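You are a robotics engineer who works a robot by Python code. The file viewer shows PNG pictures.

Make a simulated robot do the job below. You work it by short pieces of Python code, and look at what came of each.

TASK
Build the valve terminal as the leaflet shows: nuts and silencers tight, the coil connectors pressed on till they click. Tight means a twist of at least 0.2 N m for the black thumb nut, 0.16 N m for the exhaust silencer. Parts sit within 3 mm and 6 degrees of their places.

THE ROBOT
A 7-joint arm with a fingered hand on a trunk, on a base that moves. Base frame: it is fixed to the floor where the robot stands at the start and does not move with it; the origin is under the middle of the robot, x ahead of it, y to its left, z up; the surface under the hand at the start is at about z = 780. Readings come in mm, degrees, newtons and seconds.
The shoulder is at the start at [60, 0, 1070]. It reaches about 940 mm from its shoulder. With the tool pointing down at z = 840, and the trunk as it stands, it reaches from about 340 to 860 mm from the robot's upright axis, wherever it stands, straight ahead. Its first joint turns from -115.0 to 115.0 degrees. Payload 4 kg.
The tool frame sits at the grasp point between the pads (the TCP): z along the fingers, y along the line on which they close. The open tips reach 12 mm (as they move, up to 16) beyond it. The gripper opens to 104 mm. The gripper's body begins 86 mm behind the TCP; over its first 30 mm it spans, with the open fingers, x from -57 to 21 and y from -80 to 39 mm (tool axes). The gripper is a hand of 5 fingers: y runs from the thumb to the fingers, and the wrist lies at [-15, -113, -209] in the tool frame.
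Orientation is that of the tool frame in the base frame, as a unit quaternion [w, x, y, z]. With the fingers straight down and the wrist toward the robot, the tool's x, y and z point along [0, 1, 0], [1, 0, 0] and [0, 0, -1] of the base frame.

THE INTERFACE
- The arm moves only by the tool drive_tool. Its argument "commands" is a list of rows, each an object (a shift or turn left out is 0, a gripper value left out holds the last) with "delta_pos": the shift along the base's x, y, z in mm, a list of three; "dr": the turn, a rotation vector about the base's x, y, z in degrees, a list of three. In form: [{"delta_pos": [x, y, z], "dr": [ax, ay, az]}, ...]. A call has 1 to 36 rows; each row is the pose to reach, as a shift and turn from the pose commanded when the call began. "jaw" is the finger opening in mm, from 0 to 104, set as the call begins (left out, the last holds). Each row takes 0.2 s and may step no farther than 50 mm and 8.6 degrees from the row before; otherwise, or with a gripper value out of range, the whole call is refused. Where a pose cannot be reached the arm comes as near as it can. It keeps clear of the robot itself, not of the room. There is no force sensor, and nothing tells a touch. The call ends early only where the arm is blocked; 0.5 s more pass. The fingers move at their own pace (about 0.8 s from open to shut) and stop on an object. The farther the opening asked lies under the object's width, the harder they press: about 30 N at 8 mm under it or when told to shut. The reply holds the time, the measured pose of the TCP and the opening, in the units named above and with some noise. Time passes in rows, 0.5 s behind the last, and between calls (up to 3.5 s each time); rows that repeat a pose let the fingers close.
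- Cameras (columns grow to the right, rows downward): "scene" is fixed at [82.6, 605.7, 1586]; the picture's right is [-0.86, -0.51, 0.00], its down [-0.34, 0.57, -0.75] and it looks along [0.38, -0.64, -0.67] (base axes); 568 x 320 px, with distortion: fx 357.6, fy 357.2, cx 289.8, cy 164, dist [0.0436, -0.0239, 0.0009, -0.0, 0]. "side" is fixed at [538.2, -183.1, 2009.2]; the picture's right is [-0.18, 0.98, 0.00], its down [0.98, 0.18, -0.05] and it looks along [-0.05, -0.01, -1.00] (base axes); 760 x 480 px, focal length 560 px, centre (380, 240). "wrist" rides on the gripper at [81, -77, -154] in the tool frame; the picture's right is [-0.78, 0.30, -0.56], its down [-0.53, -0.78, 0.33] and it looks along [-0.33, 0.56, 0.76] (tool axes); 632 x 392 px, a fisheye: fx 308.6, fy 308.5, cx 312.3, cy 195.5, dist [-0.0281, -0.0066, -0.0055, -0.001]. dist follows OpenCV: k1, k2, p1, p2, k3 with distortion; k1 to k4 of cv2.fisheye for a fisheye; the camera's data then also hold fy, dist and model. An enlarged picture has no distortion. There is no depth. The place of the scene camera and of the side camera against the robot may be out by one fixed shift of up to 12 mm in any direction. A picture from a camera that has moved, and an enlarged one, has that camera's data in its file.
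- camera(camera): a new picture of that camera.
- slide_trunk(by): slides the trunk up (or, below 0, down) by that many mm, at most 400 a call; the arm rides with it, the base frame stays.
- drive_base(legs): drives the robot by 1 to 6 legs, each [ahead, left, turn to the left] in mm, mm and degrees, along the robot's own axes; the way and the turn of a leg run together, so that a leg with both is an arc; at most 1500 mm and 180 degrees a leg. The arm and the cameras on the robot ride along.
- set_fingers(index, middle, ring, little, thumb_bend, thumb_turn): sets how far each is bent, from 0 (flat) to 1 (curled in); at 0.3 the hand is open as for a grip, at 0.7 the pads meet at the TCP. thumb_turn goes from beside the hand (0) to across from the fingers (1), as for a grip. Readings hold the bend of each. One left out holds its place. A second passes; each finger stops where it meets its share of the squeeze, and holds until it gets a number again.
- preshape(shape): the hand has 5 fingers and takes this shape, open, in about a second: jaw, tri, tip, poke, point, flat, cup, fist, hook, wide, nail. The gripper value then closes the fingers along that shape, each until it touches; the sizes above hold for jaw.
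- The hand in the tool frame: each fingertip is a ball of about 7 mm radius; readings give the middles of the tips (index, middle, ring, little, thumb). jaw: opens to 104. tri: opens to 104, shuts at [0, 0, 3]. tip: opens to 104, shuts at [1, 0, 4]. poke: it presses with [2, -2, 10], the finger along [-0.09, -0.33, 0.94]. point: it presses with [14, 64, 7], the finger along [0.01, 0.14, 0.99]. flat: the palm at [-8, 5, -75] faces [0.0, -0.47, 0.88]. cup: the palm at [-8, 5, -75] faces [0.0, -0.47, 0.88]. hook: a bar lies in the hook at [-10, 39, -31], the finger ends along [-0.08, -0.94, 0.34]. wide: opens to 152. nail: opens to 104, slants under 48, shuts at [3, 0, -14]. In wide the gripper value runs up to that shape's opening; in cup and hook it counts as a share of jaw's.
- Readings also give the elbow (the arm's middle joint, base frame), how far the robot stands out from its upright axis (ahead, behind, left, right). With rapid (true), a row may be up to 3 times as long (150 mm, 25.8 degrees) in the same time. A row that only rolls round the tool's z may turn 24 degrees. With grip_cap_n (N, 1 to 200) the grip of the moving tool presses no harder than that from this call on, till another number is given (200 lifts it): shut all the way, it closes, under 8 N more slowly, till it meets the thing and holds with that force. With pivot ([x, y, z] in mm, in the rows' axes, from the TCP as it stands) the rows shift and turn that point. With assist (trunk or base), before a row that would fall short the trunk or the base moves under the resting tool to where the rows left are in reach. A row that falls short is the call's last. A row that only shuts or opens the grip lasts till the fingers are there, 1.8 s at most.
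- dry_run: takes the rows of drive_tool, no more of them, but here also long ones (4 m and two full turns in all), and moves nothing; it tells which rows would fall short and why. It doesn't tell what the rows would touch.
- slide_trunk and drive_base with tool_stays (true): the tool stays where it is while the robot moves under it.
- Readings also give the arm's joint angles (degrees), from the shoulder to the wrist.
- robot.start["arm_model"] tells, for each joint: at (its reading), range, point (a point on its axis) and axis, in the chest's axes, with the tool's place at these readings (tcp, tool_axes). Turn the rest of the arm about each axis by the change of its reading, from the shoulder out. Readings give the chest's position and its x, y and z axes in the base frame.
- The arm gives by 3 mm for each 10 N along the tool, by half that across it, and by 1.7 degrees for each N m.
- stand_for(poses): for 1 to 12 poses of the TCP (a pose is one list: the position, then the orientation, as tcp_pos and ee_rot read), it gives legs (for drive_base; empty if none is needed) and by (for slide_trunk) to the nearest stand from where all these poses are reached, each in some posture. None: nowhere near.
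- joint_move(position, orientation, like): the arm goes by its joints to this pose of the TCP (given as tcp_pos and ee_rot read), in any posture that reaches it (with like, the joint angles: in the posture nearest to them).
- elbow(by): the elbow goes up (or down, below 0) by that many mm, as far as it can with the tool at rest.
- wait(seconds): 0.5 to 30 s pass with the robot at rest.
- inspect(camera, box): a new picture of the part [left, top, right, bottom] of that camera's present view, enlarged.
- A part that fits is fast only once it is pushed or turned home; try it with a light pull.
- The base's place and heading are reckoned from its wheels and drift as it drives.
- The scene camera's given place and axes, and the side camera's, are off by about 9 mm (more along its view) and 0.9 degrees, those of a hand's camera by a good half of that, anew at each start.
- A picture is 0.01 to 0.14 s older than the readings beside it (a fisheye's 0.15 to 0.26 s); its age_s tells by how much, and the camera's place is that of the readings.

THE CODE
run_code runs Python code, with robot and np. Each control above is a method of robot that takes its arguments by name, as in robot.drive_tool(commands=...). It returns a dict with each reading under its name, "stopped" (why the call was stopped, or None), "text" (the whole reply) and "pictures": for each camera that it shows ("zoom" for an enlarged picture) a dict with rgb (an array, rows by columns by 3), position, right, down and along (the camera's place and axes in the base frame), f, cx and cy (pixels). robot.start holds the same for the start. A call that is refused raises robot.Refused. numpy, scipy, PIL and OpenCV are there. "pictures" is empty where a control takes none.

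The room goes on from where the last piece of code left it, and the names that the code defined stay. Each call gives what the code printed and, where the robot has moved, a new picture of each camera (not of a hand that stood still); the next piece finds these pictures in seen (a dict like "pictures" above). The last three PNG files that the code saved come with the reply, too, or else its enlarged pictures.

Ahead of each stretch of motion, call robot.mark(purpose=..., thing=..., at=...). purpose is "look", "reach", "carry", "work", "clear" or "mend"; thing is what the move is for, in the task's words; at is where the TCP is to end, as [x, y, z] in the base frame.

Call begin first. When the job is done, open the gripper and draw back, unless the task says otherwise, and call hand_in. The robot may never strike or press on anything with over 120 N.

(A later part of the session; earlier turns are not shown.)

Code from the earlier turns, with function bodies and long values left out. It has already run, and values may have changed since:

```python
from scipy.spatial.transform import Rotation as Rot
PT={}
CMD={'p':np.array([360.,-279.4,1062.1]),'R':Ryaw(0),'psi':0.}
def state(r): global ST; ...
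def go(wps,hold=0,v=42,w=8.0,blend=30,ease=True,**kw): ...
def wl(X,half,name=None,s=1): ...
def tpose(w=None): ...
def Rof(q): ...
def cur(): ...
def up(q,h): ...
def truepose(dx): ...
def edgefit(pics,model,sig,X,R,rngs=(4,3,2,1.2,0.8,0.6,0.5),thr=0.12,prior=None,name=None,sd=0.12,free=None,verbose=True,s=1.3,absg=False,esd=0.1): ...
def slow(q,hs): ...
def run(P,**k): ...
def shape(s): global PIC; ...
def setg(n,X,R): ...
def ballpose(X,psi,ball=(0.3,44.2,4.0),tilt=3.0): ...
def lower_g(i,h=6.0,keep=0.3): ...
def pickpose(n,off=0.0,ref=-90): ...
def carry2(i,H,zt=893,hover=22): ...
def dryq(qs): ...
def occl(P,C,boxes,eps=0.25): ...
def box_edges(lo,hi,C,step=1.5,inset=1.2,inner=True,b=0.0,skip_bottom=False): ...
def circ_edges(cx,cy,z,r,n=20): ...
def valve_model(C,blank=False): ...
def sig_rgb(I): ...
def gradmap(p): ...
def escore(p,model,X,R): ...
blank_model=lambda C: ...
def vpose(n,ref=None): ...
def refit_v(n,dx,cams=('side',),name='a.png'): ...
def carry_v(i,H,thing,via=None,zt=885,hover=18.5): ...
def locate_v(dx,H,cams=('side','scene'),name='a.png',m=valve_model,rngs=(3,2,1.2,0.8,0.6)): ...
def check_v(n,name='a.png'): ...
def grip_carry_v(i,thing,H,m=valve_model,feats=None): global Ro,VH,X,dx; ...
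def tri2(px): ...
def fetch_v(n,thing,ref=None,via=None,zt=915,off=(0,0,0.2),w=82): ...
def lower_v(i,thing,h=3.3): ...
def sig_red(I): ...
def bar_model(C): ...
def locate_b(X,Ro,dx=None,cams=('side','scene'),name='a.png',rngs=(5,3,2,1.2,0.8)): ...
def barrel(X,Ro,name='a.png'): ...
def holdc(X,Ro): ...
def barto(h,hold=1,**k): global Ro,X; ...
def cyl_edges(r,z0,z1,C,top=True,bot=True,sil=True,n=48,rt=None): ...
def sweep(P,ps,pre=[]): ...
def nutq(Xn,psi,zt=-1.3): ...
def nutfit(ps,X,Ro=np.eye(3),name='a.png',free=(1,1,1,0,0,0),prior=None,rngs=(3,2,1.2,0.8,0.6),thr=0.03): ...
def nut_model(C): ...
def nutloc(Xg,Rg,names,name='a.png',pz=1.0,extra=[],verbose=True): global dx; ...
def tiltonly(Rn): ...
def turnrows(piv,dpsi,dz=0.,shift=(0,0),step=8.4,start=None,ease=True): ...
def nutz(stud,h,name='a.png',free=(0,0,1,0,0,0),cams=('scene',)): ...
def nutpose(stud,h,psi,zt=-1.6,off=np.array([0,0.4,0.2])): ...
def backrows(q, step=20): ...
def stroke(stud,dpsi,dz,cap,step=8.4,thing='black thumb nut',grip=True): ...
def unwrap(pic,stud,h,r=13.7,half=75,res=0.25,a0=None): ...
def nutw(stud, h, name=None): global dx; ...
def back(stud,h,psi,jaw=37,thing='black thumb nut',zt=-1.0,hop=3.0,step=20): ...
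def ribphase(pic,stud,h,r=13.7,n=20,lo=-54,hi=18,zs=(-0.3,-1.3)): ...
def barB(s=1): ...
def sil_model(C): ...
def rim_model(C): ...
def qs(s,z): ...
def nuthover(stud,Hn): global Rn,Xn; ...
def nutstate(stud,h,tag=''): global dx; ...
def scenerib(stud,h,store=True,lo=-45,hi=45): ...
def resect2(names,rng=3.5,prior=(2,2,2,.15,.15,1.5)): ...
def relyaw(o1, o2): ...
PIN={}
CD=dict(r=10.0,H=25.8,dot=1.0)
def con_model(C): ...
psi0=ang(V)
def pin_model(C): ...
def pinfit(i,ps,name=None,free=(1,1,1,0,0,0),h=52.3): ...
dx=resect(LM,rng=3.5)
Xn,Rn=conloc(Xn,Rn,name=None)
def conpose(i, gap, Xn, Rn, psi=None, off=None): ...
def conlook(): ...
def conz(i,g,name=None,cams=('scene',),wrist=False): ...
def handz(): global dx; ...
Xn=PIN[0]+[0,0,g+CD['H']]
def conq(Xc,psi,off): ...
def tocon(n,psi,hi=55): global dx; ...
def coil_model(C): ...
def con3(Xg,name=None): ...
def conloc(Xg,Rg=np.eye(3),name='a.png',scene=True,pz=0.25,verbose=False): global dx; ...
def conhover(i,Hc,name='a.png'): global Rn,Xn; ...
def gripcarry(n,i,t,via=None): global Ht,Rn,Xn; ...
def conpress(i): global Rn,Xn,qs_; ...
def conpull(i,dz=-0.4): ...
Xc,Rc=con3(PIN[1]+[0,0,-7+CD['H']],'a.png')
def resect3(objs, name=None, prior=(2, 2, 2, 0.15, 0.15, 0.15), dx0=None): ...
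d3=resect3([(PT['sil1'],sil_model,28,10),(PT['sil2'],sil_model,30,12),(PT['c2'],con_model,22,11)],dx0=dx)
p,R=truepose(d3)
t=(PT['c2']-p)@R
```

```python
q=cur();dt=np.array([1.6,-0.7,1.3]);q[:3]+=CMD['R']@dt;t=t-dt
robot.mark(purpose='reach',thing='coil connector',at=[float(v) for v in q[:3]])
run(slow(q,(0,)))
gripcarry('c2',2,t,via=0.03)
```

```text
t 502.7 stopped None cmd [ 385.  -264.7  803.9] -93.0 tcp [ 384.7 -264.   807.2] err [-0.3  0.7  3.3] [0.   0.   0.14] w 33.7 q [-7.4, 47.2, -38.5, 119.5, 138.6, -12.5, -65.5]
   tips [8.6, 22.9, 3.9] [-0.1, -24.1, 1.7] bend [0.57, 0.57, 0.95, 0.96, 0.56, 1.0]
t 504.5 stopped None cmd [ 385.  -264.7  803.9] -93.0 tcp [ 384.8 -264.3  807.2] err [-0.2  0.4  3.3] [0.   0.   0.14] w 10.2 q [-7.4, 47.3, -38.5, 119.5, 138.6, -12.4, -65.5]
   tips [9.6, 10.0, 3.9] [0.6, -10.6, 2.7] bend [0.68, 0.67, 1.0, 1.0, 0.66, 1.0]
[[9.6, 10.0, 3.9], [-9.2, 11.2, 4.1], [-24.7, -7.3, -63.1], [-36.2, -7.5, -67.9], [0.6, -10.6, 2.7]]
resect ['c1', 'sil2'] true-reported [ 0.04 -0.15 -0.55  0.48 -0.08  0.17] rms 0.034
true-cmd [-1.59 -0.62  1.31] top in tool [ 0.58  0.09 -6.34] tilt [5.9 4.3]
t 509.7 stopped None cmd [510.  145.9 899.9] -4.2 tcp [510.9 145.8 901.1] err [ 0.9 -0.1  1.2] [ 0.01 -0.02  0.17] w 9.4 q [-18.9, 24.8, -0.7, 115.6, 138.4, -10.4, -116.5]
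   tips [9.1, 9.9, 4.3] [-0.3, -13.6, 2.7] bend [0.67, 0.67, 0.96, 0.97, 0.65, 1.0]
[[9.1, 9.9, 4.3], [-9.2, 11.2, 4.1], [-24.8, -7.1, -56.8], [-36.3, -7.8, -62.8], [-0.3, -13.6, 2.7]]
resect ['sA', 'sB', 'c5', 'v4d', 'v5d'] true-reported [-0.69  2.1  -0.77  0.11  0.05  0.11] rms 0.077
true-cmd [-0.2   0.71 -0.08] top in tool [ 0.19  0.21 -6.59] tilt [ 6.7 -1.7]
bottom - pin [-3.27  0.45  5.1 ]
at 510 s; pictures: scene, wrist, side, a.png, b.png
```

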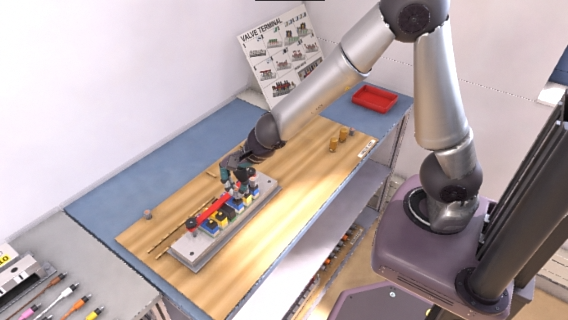

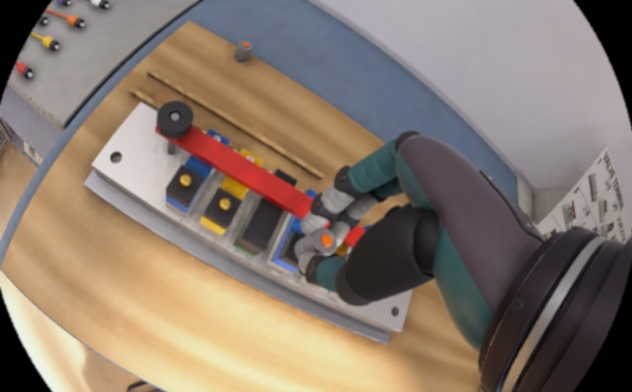

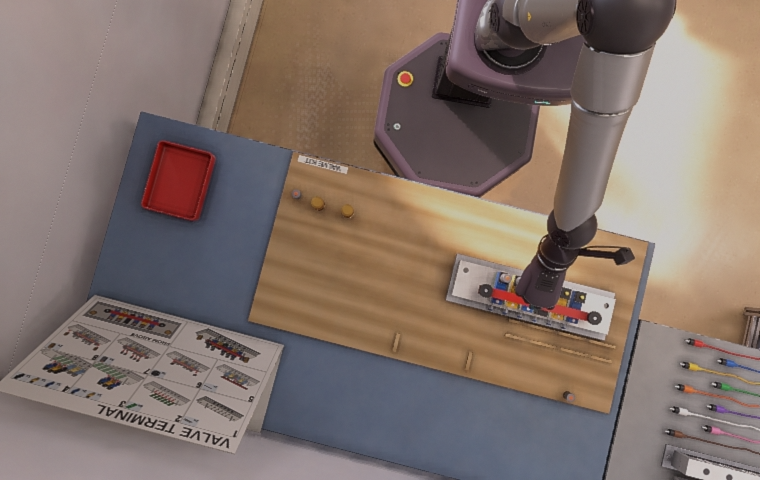

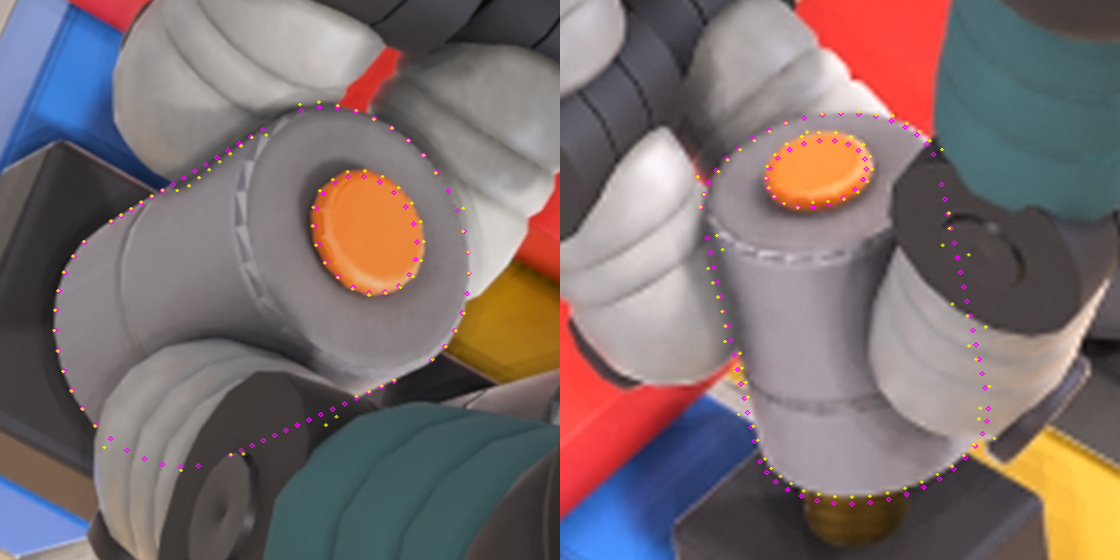

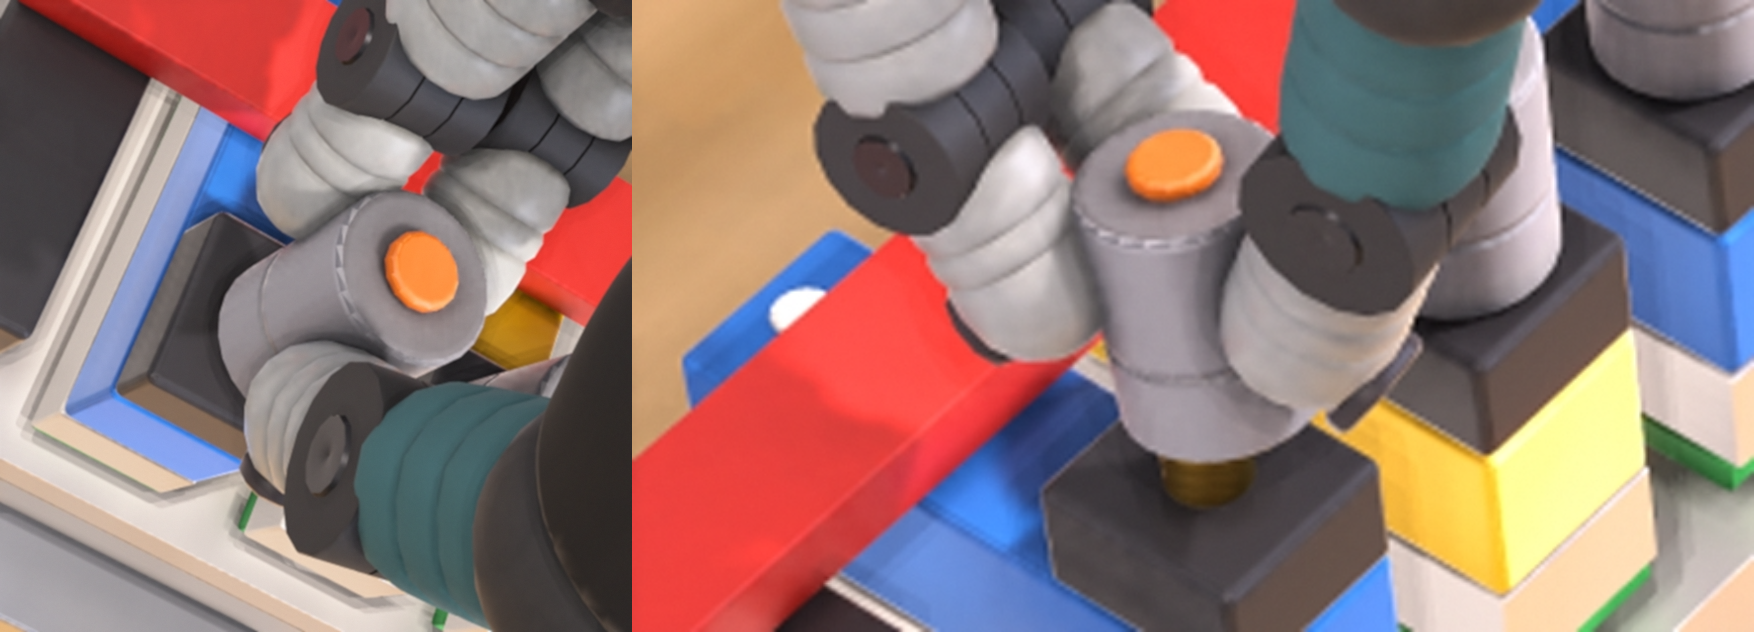

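```python
def confix(i,gap=3.0):
    p,R=truepose(dx);Ht=((Xn-p)@R,R.T@Rn)
    qa,Hc=conpose(i,gap,Xn,Rn);robot.mark(purpose='carry',thing='coil connector',at=[float(v) for v in qa[:3]])
    go([qa],hold=1,v=5,w=4);e=conhover(i,Ht);conlook();return e
confix(2)
```

```text
t 511.2 stopped None cmd [511. 146. 898.] -3.9 tcp [509.9 146.5 899.6] err [-1.1  0.5  1.6] [-0.21 -0.02  0.3 ] w 8.1 q [-48.7, 28.4, -32.9, 119.5, 131.4, 1.5, -101.7]
   tips [7.9, 9.8, 4.2] [-0.3, -13.6, 2.7] bend [0.67, 0.67, 0.96, 0.97, 0.65, 1.0]
resect ['sA', 'sB', 'c5'] true-reported [-0.8   1.2  -0.33  0.01  0.19 -0.01] rms 0.013
true-cmd [0.36 0.89 0.28] top in tool [ 0.06 -0.68 -6.75] tilt [-1.5  0.5]
bottom - pin [ 0.33 -0.1   3.54]
at 511 s; pictures: scene, wrist, side, a.png, b.png
```

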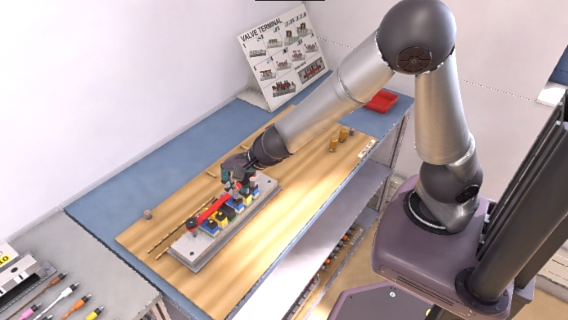

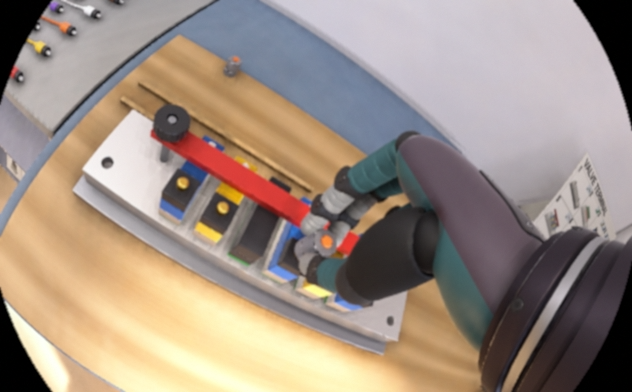

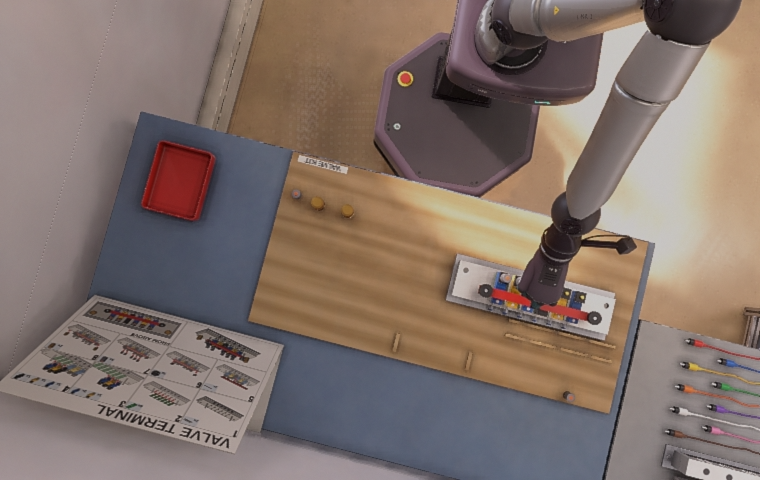

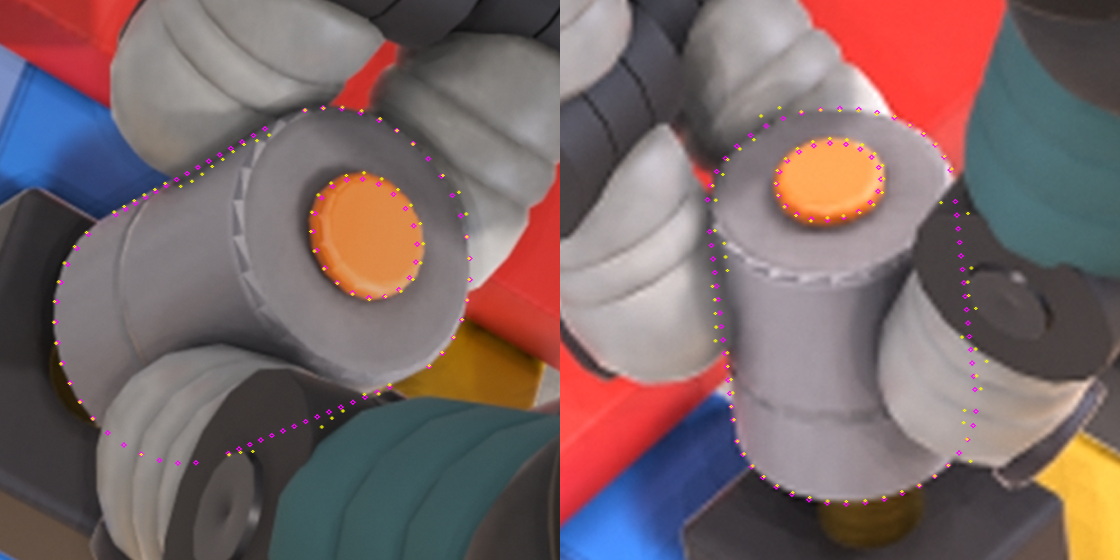

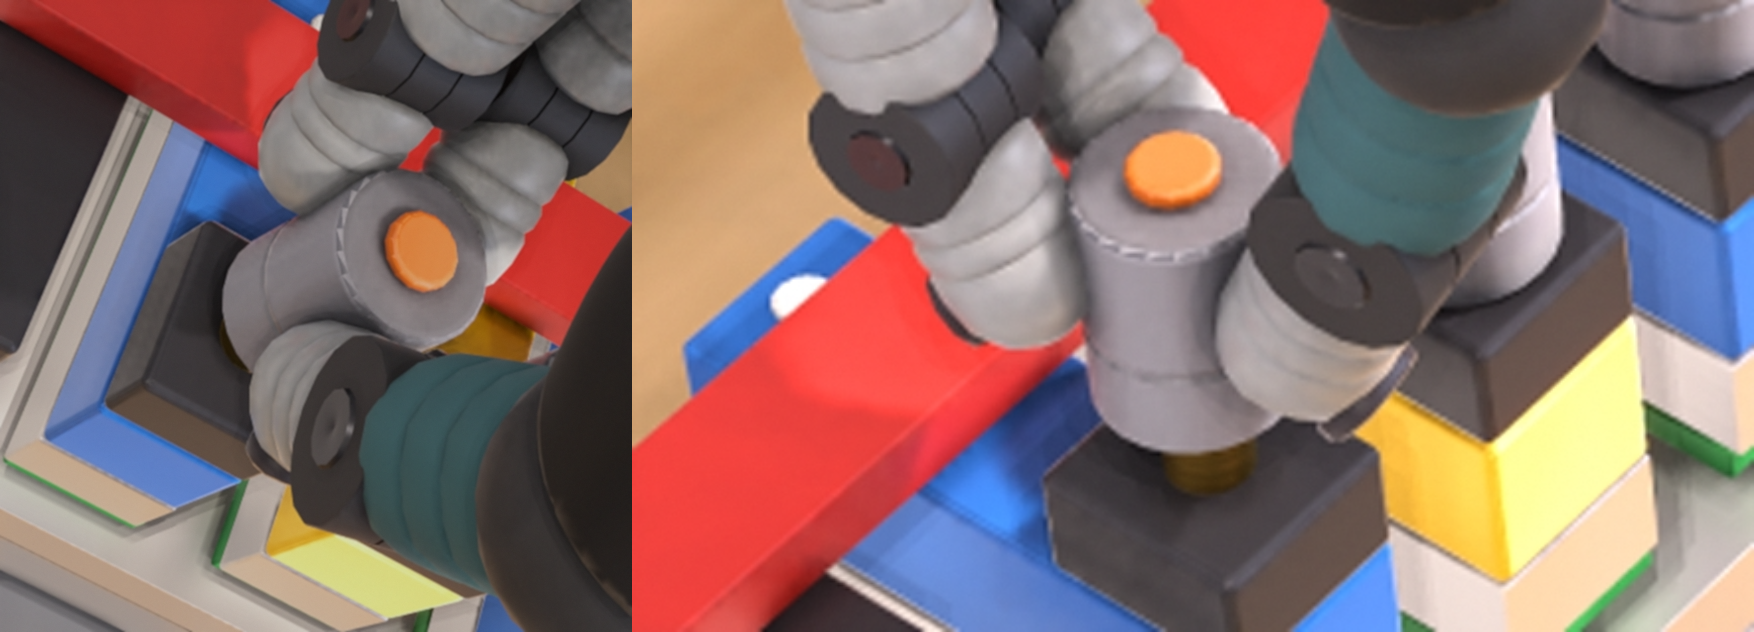

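```python
if conpress(2): conpull(2,-1.0)
```

```text
t 512.4 stopped None cmd [511.2 146.  889.8] -4.0 tcp [512.  147.9 892.6] err [0.8 1.9 2.8] [ 0.06 -0.03  0.12] w 7.9 q [-46.0, 29.2, -30.3, 119.1, 130.8, 1.8, -101.3]
   tips [9.3, 9.5, 4.0] [-0.1, -15.6, 2.8] bend [0.67, 0.67, 0.96, 0.97, 0.66, 1.0]
gap -4.12 [0.25 0.73 1.34]
t 514.6 stopped None cmd [510.6 145.4 878.3] -4.0 tcp [511.1 146.8 885.3] err [0.5 1.4 7. ] [ 0.13 -0.44  0.1 ] w 8.5 q [-48.5, 31.1, -33.5, 119.4, 131.7, 4.2, -100.7]
   tips [9.1, 8.6, 2.6] [-0.3, -12.2, 2.1] bend [0.7, 0.67, 1.0, 1.0, 0.66, 1.0]
[[9.1, 8.6, 2.6], [-7.5, 10.9, 3.9], [-25.3, -4.0, -64.7], [-37.6, -5.1, -70.5], [-0.3, -12.2, 2.1]]
pressed: gap -6.69 [0.67 1.28 6.36] free [0.25 0.73 1.34]
t 516.3 stopped None cmd [511.2 146.  888.8] -4.0 tcp [510.5 146.4 888.1] err [-0.7  0.4 -0.7] [-0.03 -0.11  0.2 ] w 6.6 q [-46.8, 29.9, -31.4, 119.2, 130.3, 2.6, -100.5]
   tips [8.3, 9.4, 4.4] [1.0, -13.3, 2.9] bend [0.68, 0.67, 1.0, 1.0, 0.66, 1.0]
pulled: gap -6.63 [ 0.2   0.13 -1.63]
at 516 s; pictures: scene, wrist, side, a.png, b.png, c.png
```

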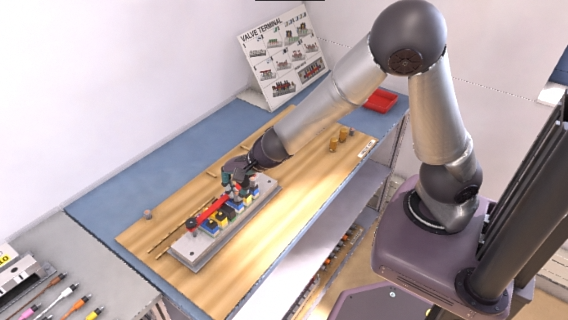

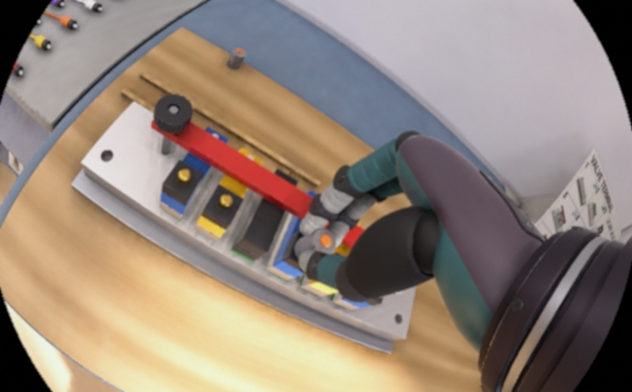

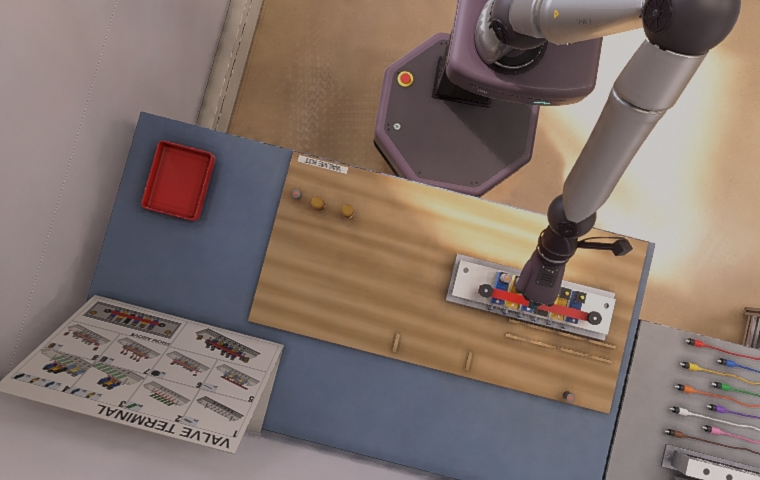

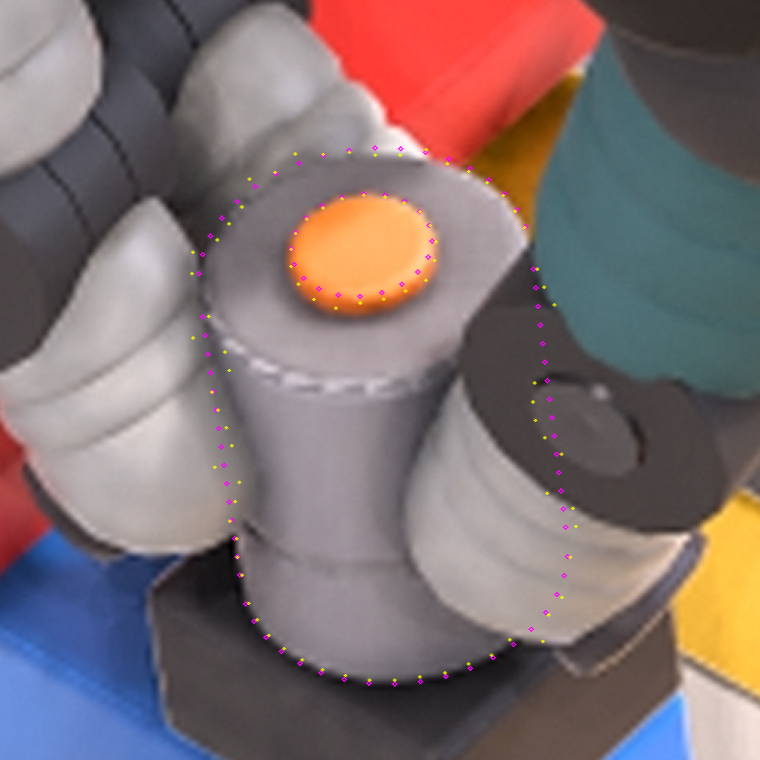

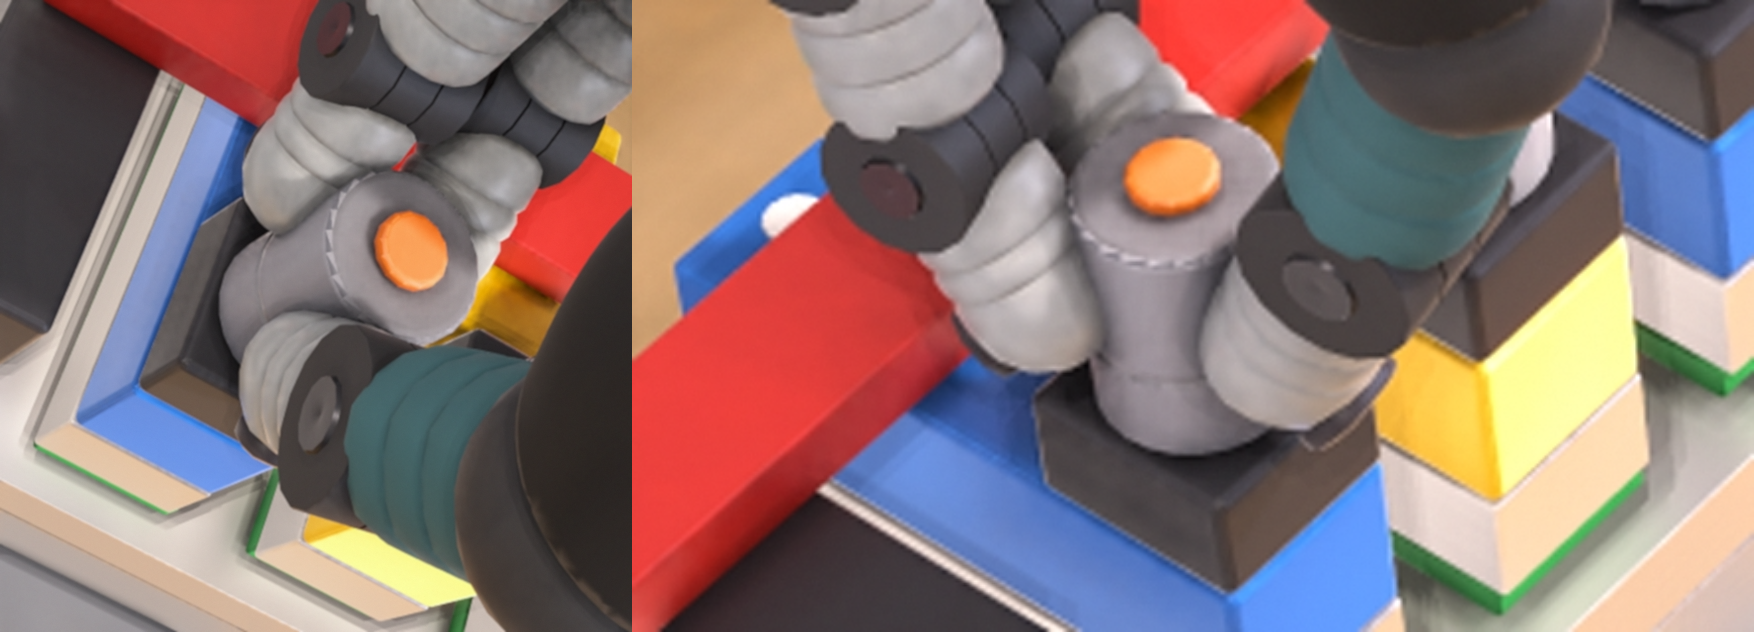

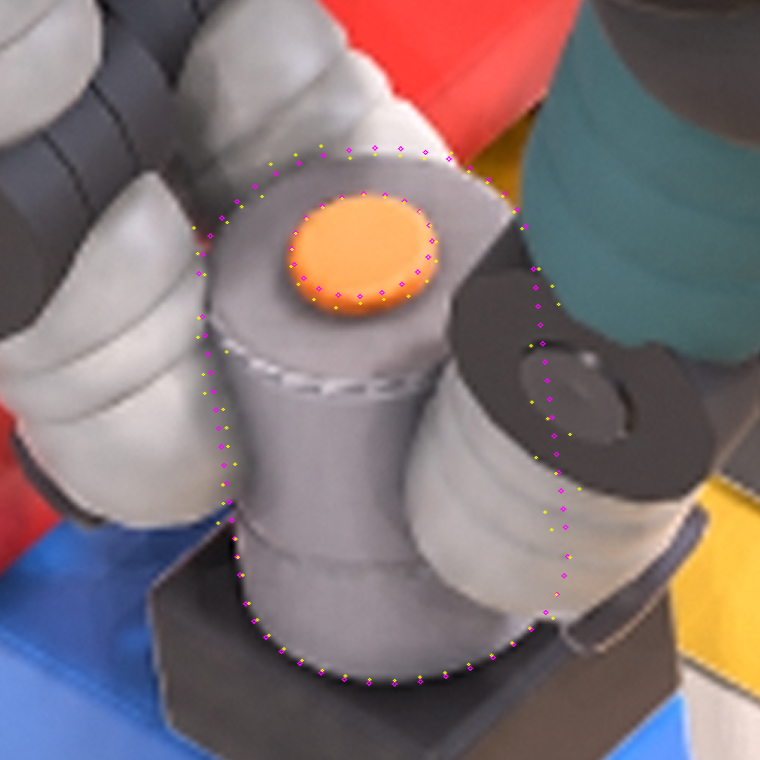

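```python
t=tocon('c1',psi0,hi=70)
Xc,Rc=con3(PIN[2]+[0,0,-7+CD['H']],'a.png');print((Xc-Rc[:,2]*CD['H']-PIN[2]).round(2),np.degrees(Rc[:2,2]).round(1))
```

```text
t 523.1 stopped None cmd [ 402.9 -372.5  805.2] -4.4 tcp [ 402.5 -372.6  806.1] err [-0.4 -0.1  0.9] [0.17 0.16 0.19] w 30.6 q [26.7, 56.7, -43.4, 100.9, 98.6, 57.8, -122.4]
   tips [9.5, 23.0, 3.9] [-0.1, -24.9, 3.0] bend [0.58, 0.58, 0.95, 0.96, 0.59, 1.0]
resect ['c1', 'sil1', 'sil2'] true-reported [-0.81  0.78 -0.5  -0.07  0.02  0.06] rms 0.025
true-cmd [ 0.13 -1.13  0.05] top in tool [ 1.52  0.44 -6.65] elbow [321.1, -130.2, 1261.5]
[ 0.03  0.14 -7.1 ] [-0.2 -0.7]
at 523 s; pictures: scene, wrist, side, b.png, a.png
```

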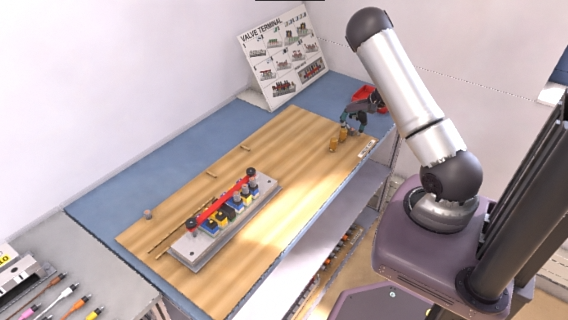

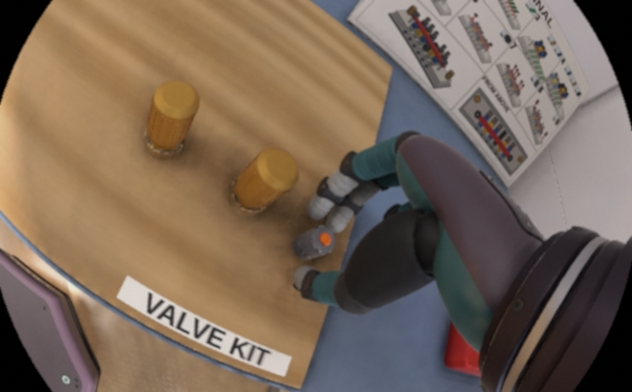

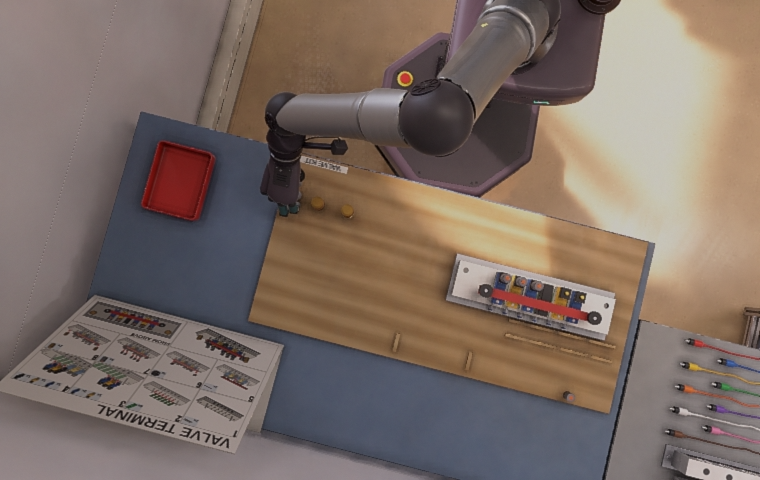

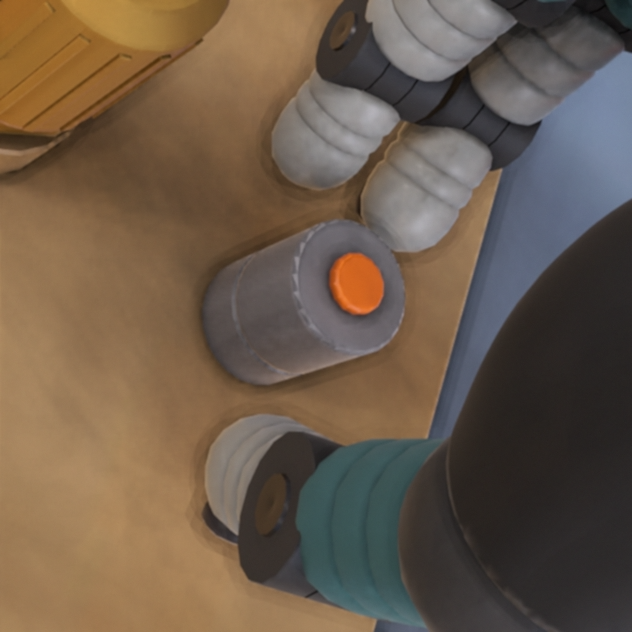

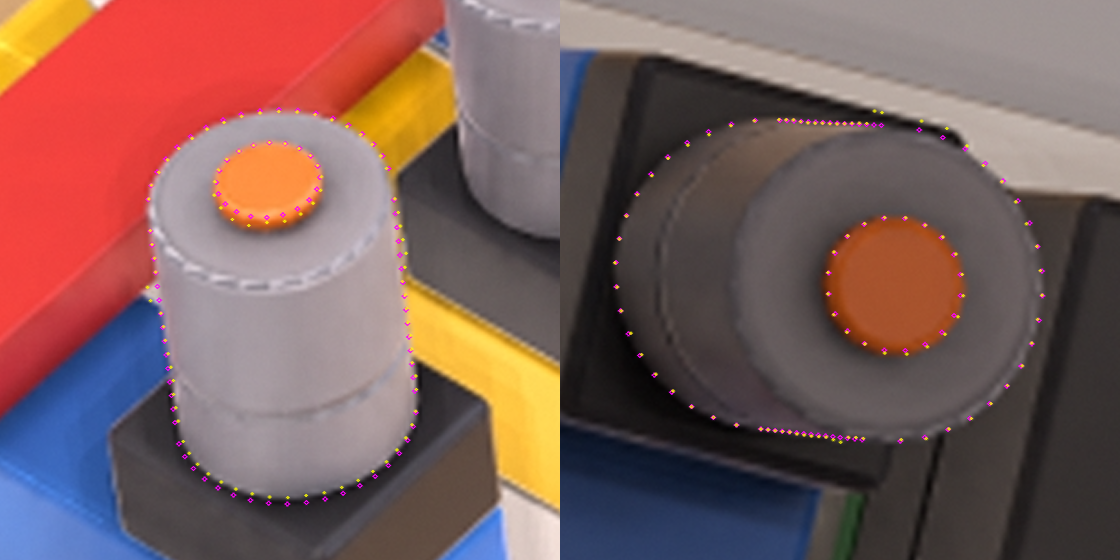

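```python
q=cur();dt=np.array([1.4,0,0]);q[:3]+=CMD['R']@dt;t=t-dt
robot.mark(purpose='reach',thing='coil connector',at=[float(v) for v in q[:3]])
run(slow(q,(0,)))
gripcarry('c1',4,t,via=0.015)
```

```text
t 523.7 stopped None cmd [ 403.  -371.1  805.2] -4.4 tcp [ 403.4 -370.2  806.7] err [0.4 0.9 1.5] [0.08 0.08 0.19] w 30.6 q [26.5, 56.4, -43.4, 101.4, 98.7, 57.7, -122.6]
   tips [9.5, 23.0, 3.9] [-0.1, -24.9, 3.0] bend [0.58, 0.58, 0.95, 0.96, 0.59, 1.0]
t 525.2 stopped None cmd [ 403.  -371.1  805.2] -4.4 tcp [ 403.4 -370.2  806.7] err [0.4 0.9 1.5] [ 0.16 -0.01  0.19] w 11.7 q [26.5, 56.4, -43.4, 101.4, 98.7, 57.7, -122.6]
   tips [8.6, 10.2, 3.6] [-0.5, -14.8, 2.5] bend [0.67, 0.67, 0.99, 1.0, 0.65, 1.0]
[[8.6, 10.2, 3.6], [-8.5, 10.8, 3.7], [-25.3, -6.4, -60.8], [-36.0, -7.7, -67.1], [-0.5, -14.8, 2.5]]
resect ['sil1', 'sil2'] true-reported [-0.38  0.32 -0.73 -0.09  0.    0.13] rms 0.019
true-cmd [-0.17 -0.1   0.4 ] top in tool [-0.5   0.01 -6.66] tilt [-0.8  1.3]
t 532.5 stopped None cmd [515.4 209.7 899.6] -4.1 tcp [514.9 210.9 901.3] err [-0.5  1.2  1.7] [-0.17 -0.15 -0.24] w 10.3 q [-76.7, 46.8, -61.6, 110.7, 64.5, 19.8, -16.5]
   tips [8.6, 10.2, 3.6] [-0.5, -14.8, 2.5] bend [0.67, 0.67, 1.0, 1.0, 0.65, 1.0]
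[[8.6, 10.2, 3.6], [-8.5, 10.8, 3.7], [-25.7, -6.0, -62.0], [-37.1, -7.5, -68.2], [-0.5, -14.8, 2.5]]
resect ['sA', 'sB', 'c5'] true-reported [-0.9   0.03  0.61  0.02  0.1   0.01] rms 0.021
true-cmd [0.62 1.47 0.57] top in tool [-0.12 -0.87 -6.52] tilt [-0.3  0.5]
bottom - pin [-0.33  1.11  5.25]
at 532 s; pictures: scene, wrist, side, a.png, b.png
```

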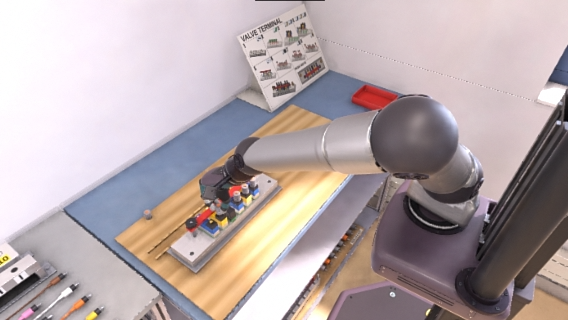

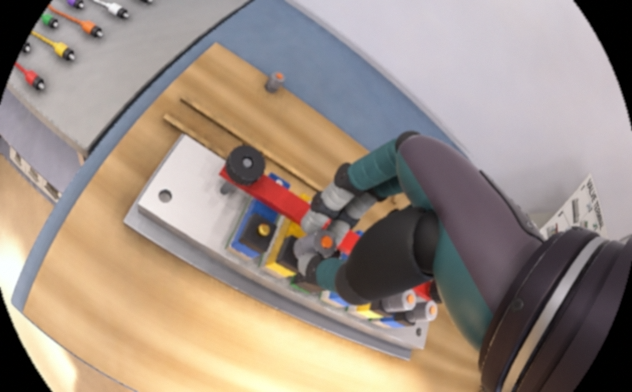

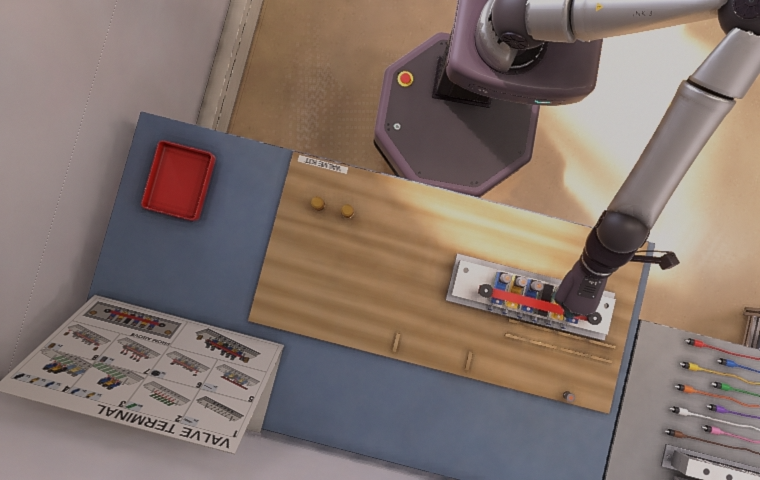

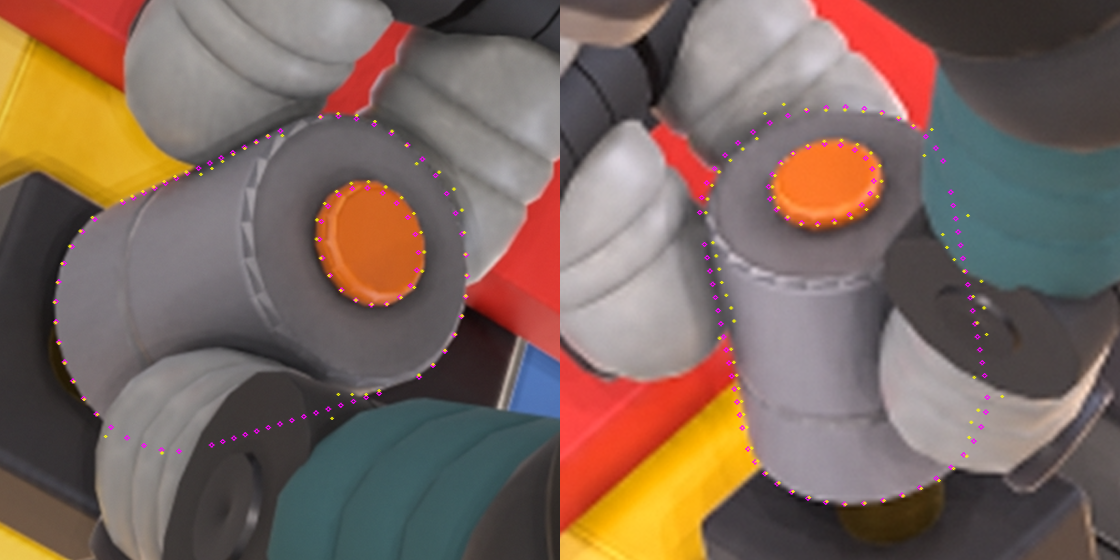

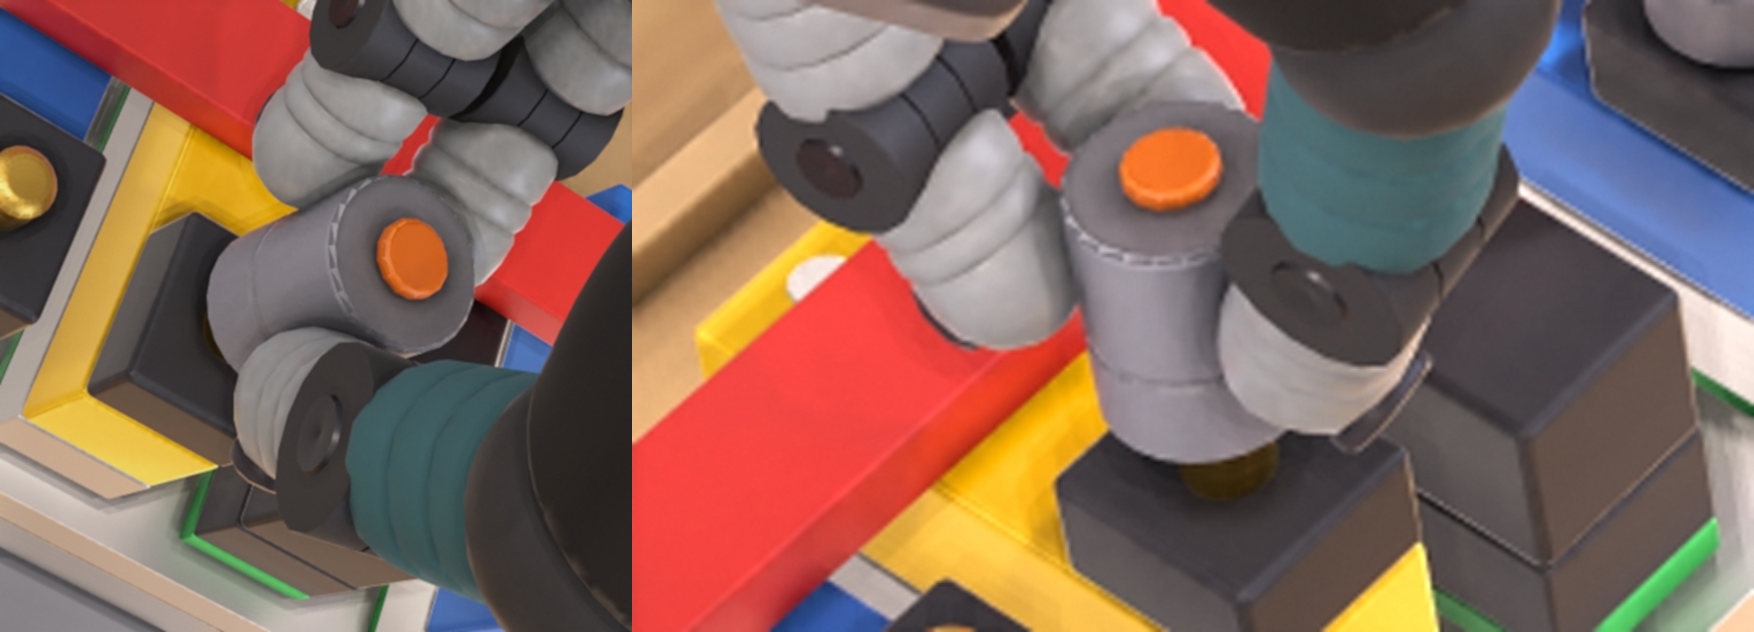

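```python
if conpress(4): conpull(4,-0.8)
```

```text
t 534.2 stopped None cmd [515.8 208.4 889.7] -4.1 tcp [517.2 208.4 892.1] err [ 1.4 -0.   2.4] [-0.01 -0.19 -0.24] w 11.5 q [-74.7, 46.6, -59.2, 111.0, 66.9, 18.5, -19.1]
   tips [8.6, 10.2, 3.6] [1.0, -14.4, 2.7] bend [0.67, 0.67, 1.0, 1.0, 0.64, 1.0]
gap -3.04 [0.39 0.34 0.26]
t 535.8 stopped None cmd [515.2 207.8 878.2] -4.1 tcp [515.9 210.8 887. ] err [0.7 3.  8.8] [ 0.14 -0.52 -0.25] w 9.9 q [-73.6, 46.5, -57.3, 111.1, 68.1, 16.7, -20.3]
   tips [8.8, 9.5, 3.3] [1.1, -12.3, 3.2] bend [0.68, 0.69, 1.0, 1.0, 0.65, 1.0]
[[8.8, 9.5, 3.3], [-10.2, 8.9, 4.0], [-26.9, -3.8, -64.5], [-37.1, -4.6, -69.9], [1.1, -12.3, 3.2]]
pressed: gap -6.49 [1.21 1.71 7.11] free [0.39 0.34 0.26]
at 536 s; pictures: scene, wrist, side, a.png, b.png
```

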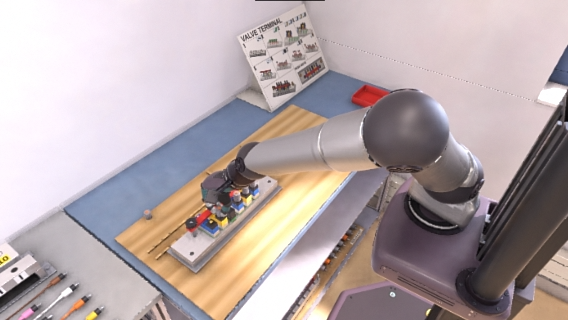

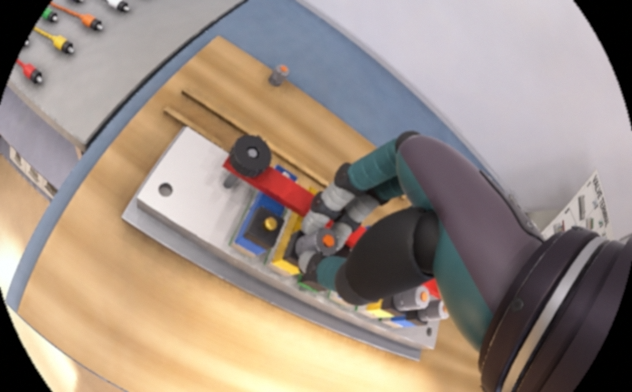

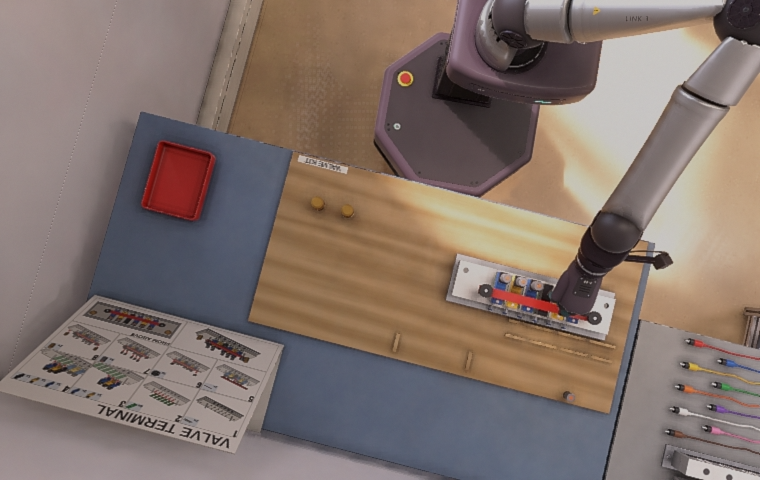

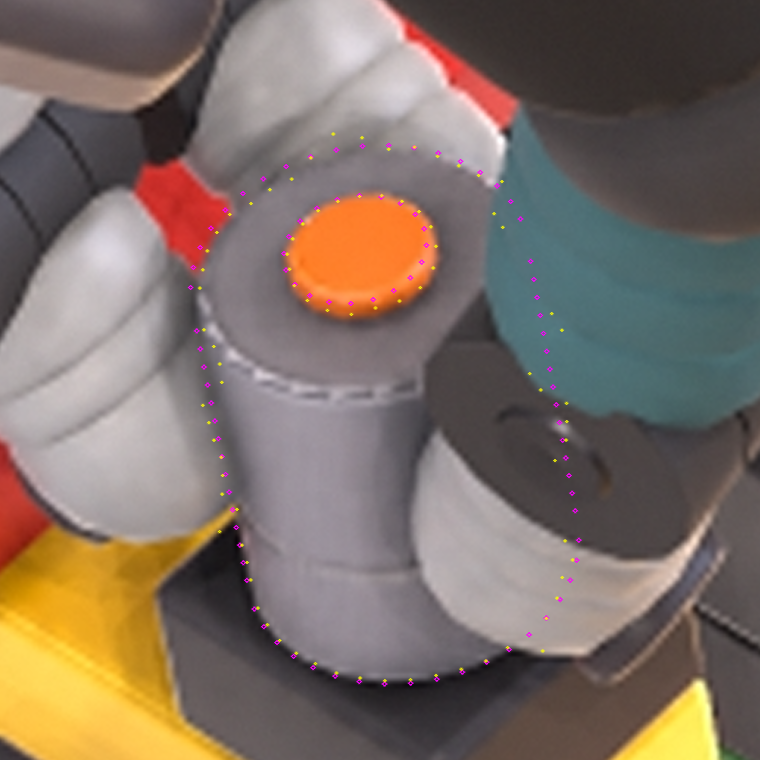

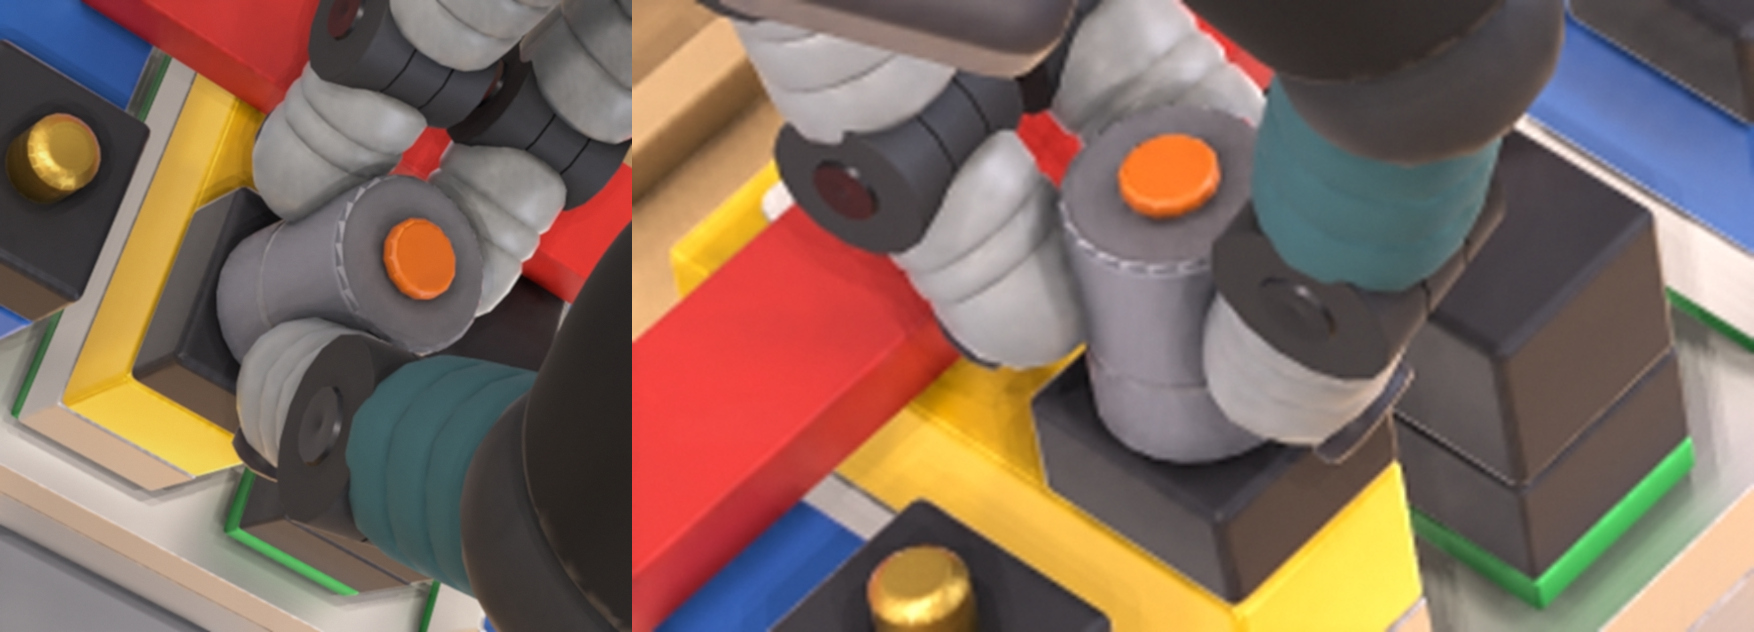

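```python
conpull(4,-0.8);conlook()
```

```text
t 537.4 stopped None cmd [515.8 208.4 888.9] -4.1 tcp [516.1 209.3 889.2] err [0.3 0.9 0.3] [-0.18 -0.19 -0.24] w 9.0 q [-74.5, 46.7, -58.6, 111.0, 66.7, 18.0, -18.8]
   tips [9.4, 9.5, 4.5] [0.1, -12.6, 3.4] bend [0.67, 0.68, 1.0, 1.0, 0.65, 1.0]
pulled: gap -6.54 [ 0.5   0.69 -1.94]
at 537 s; pictures: scene, wrist, side, c.png, b.png
```

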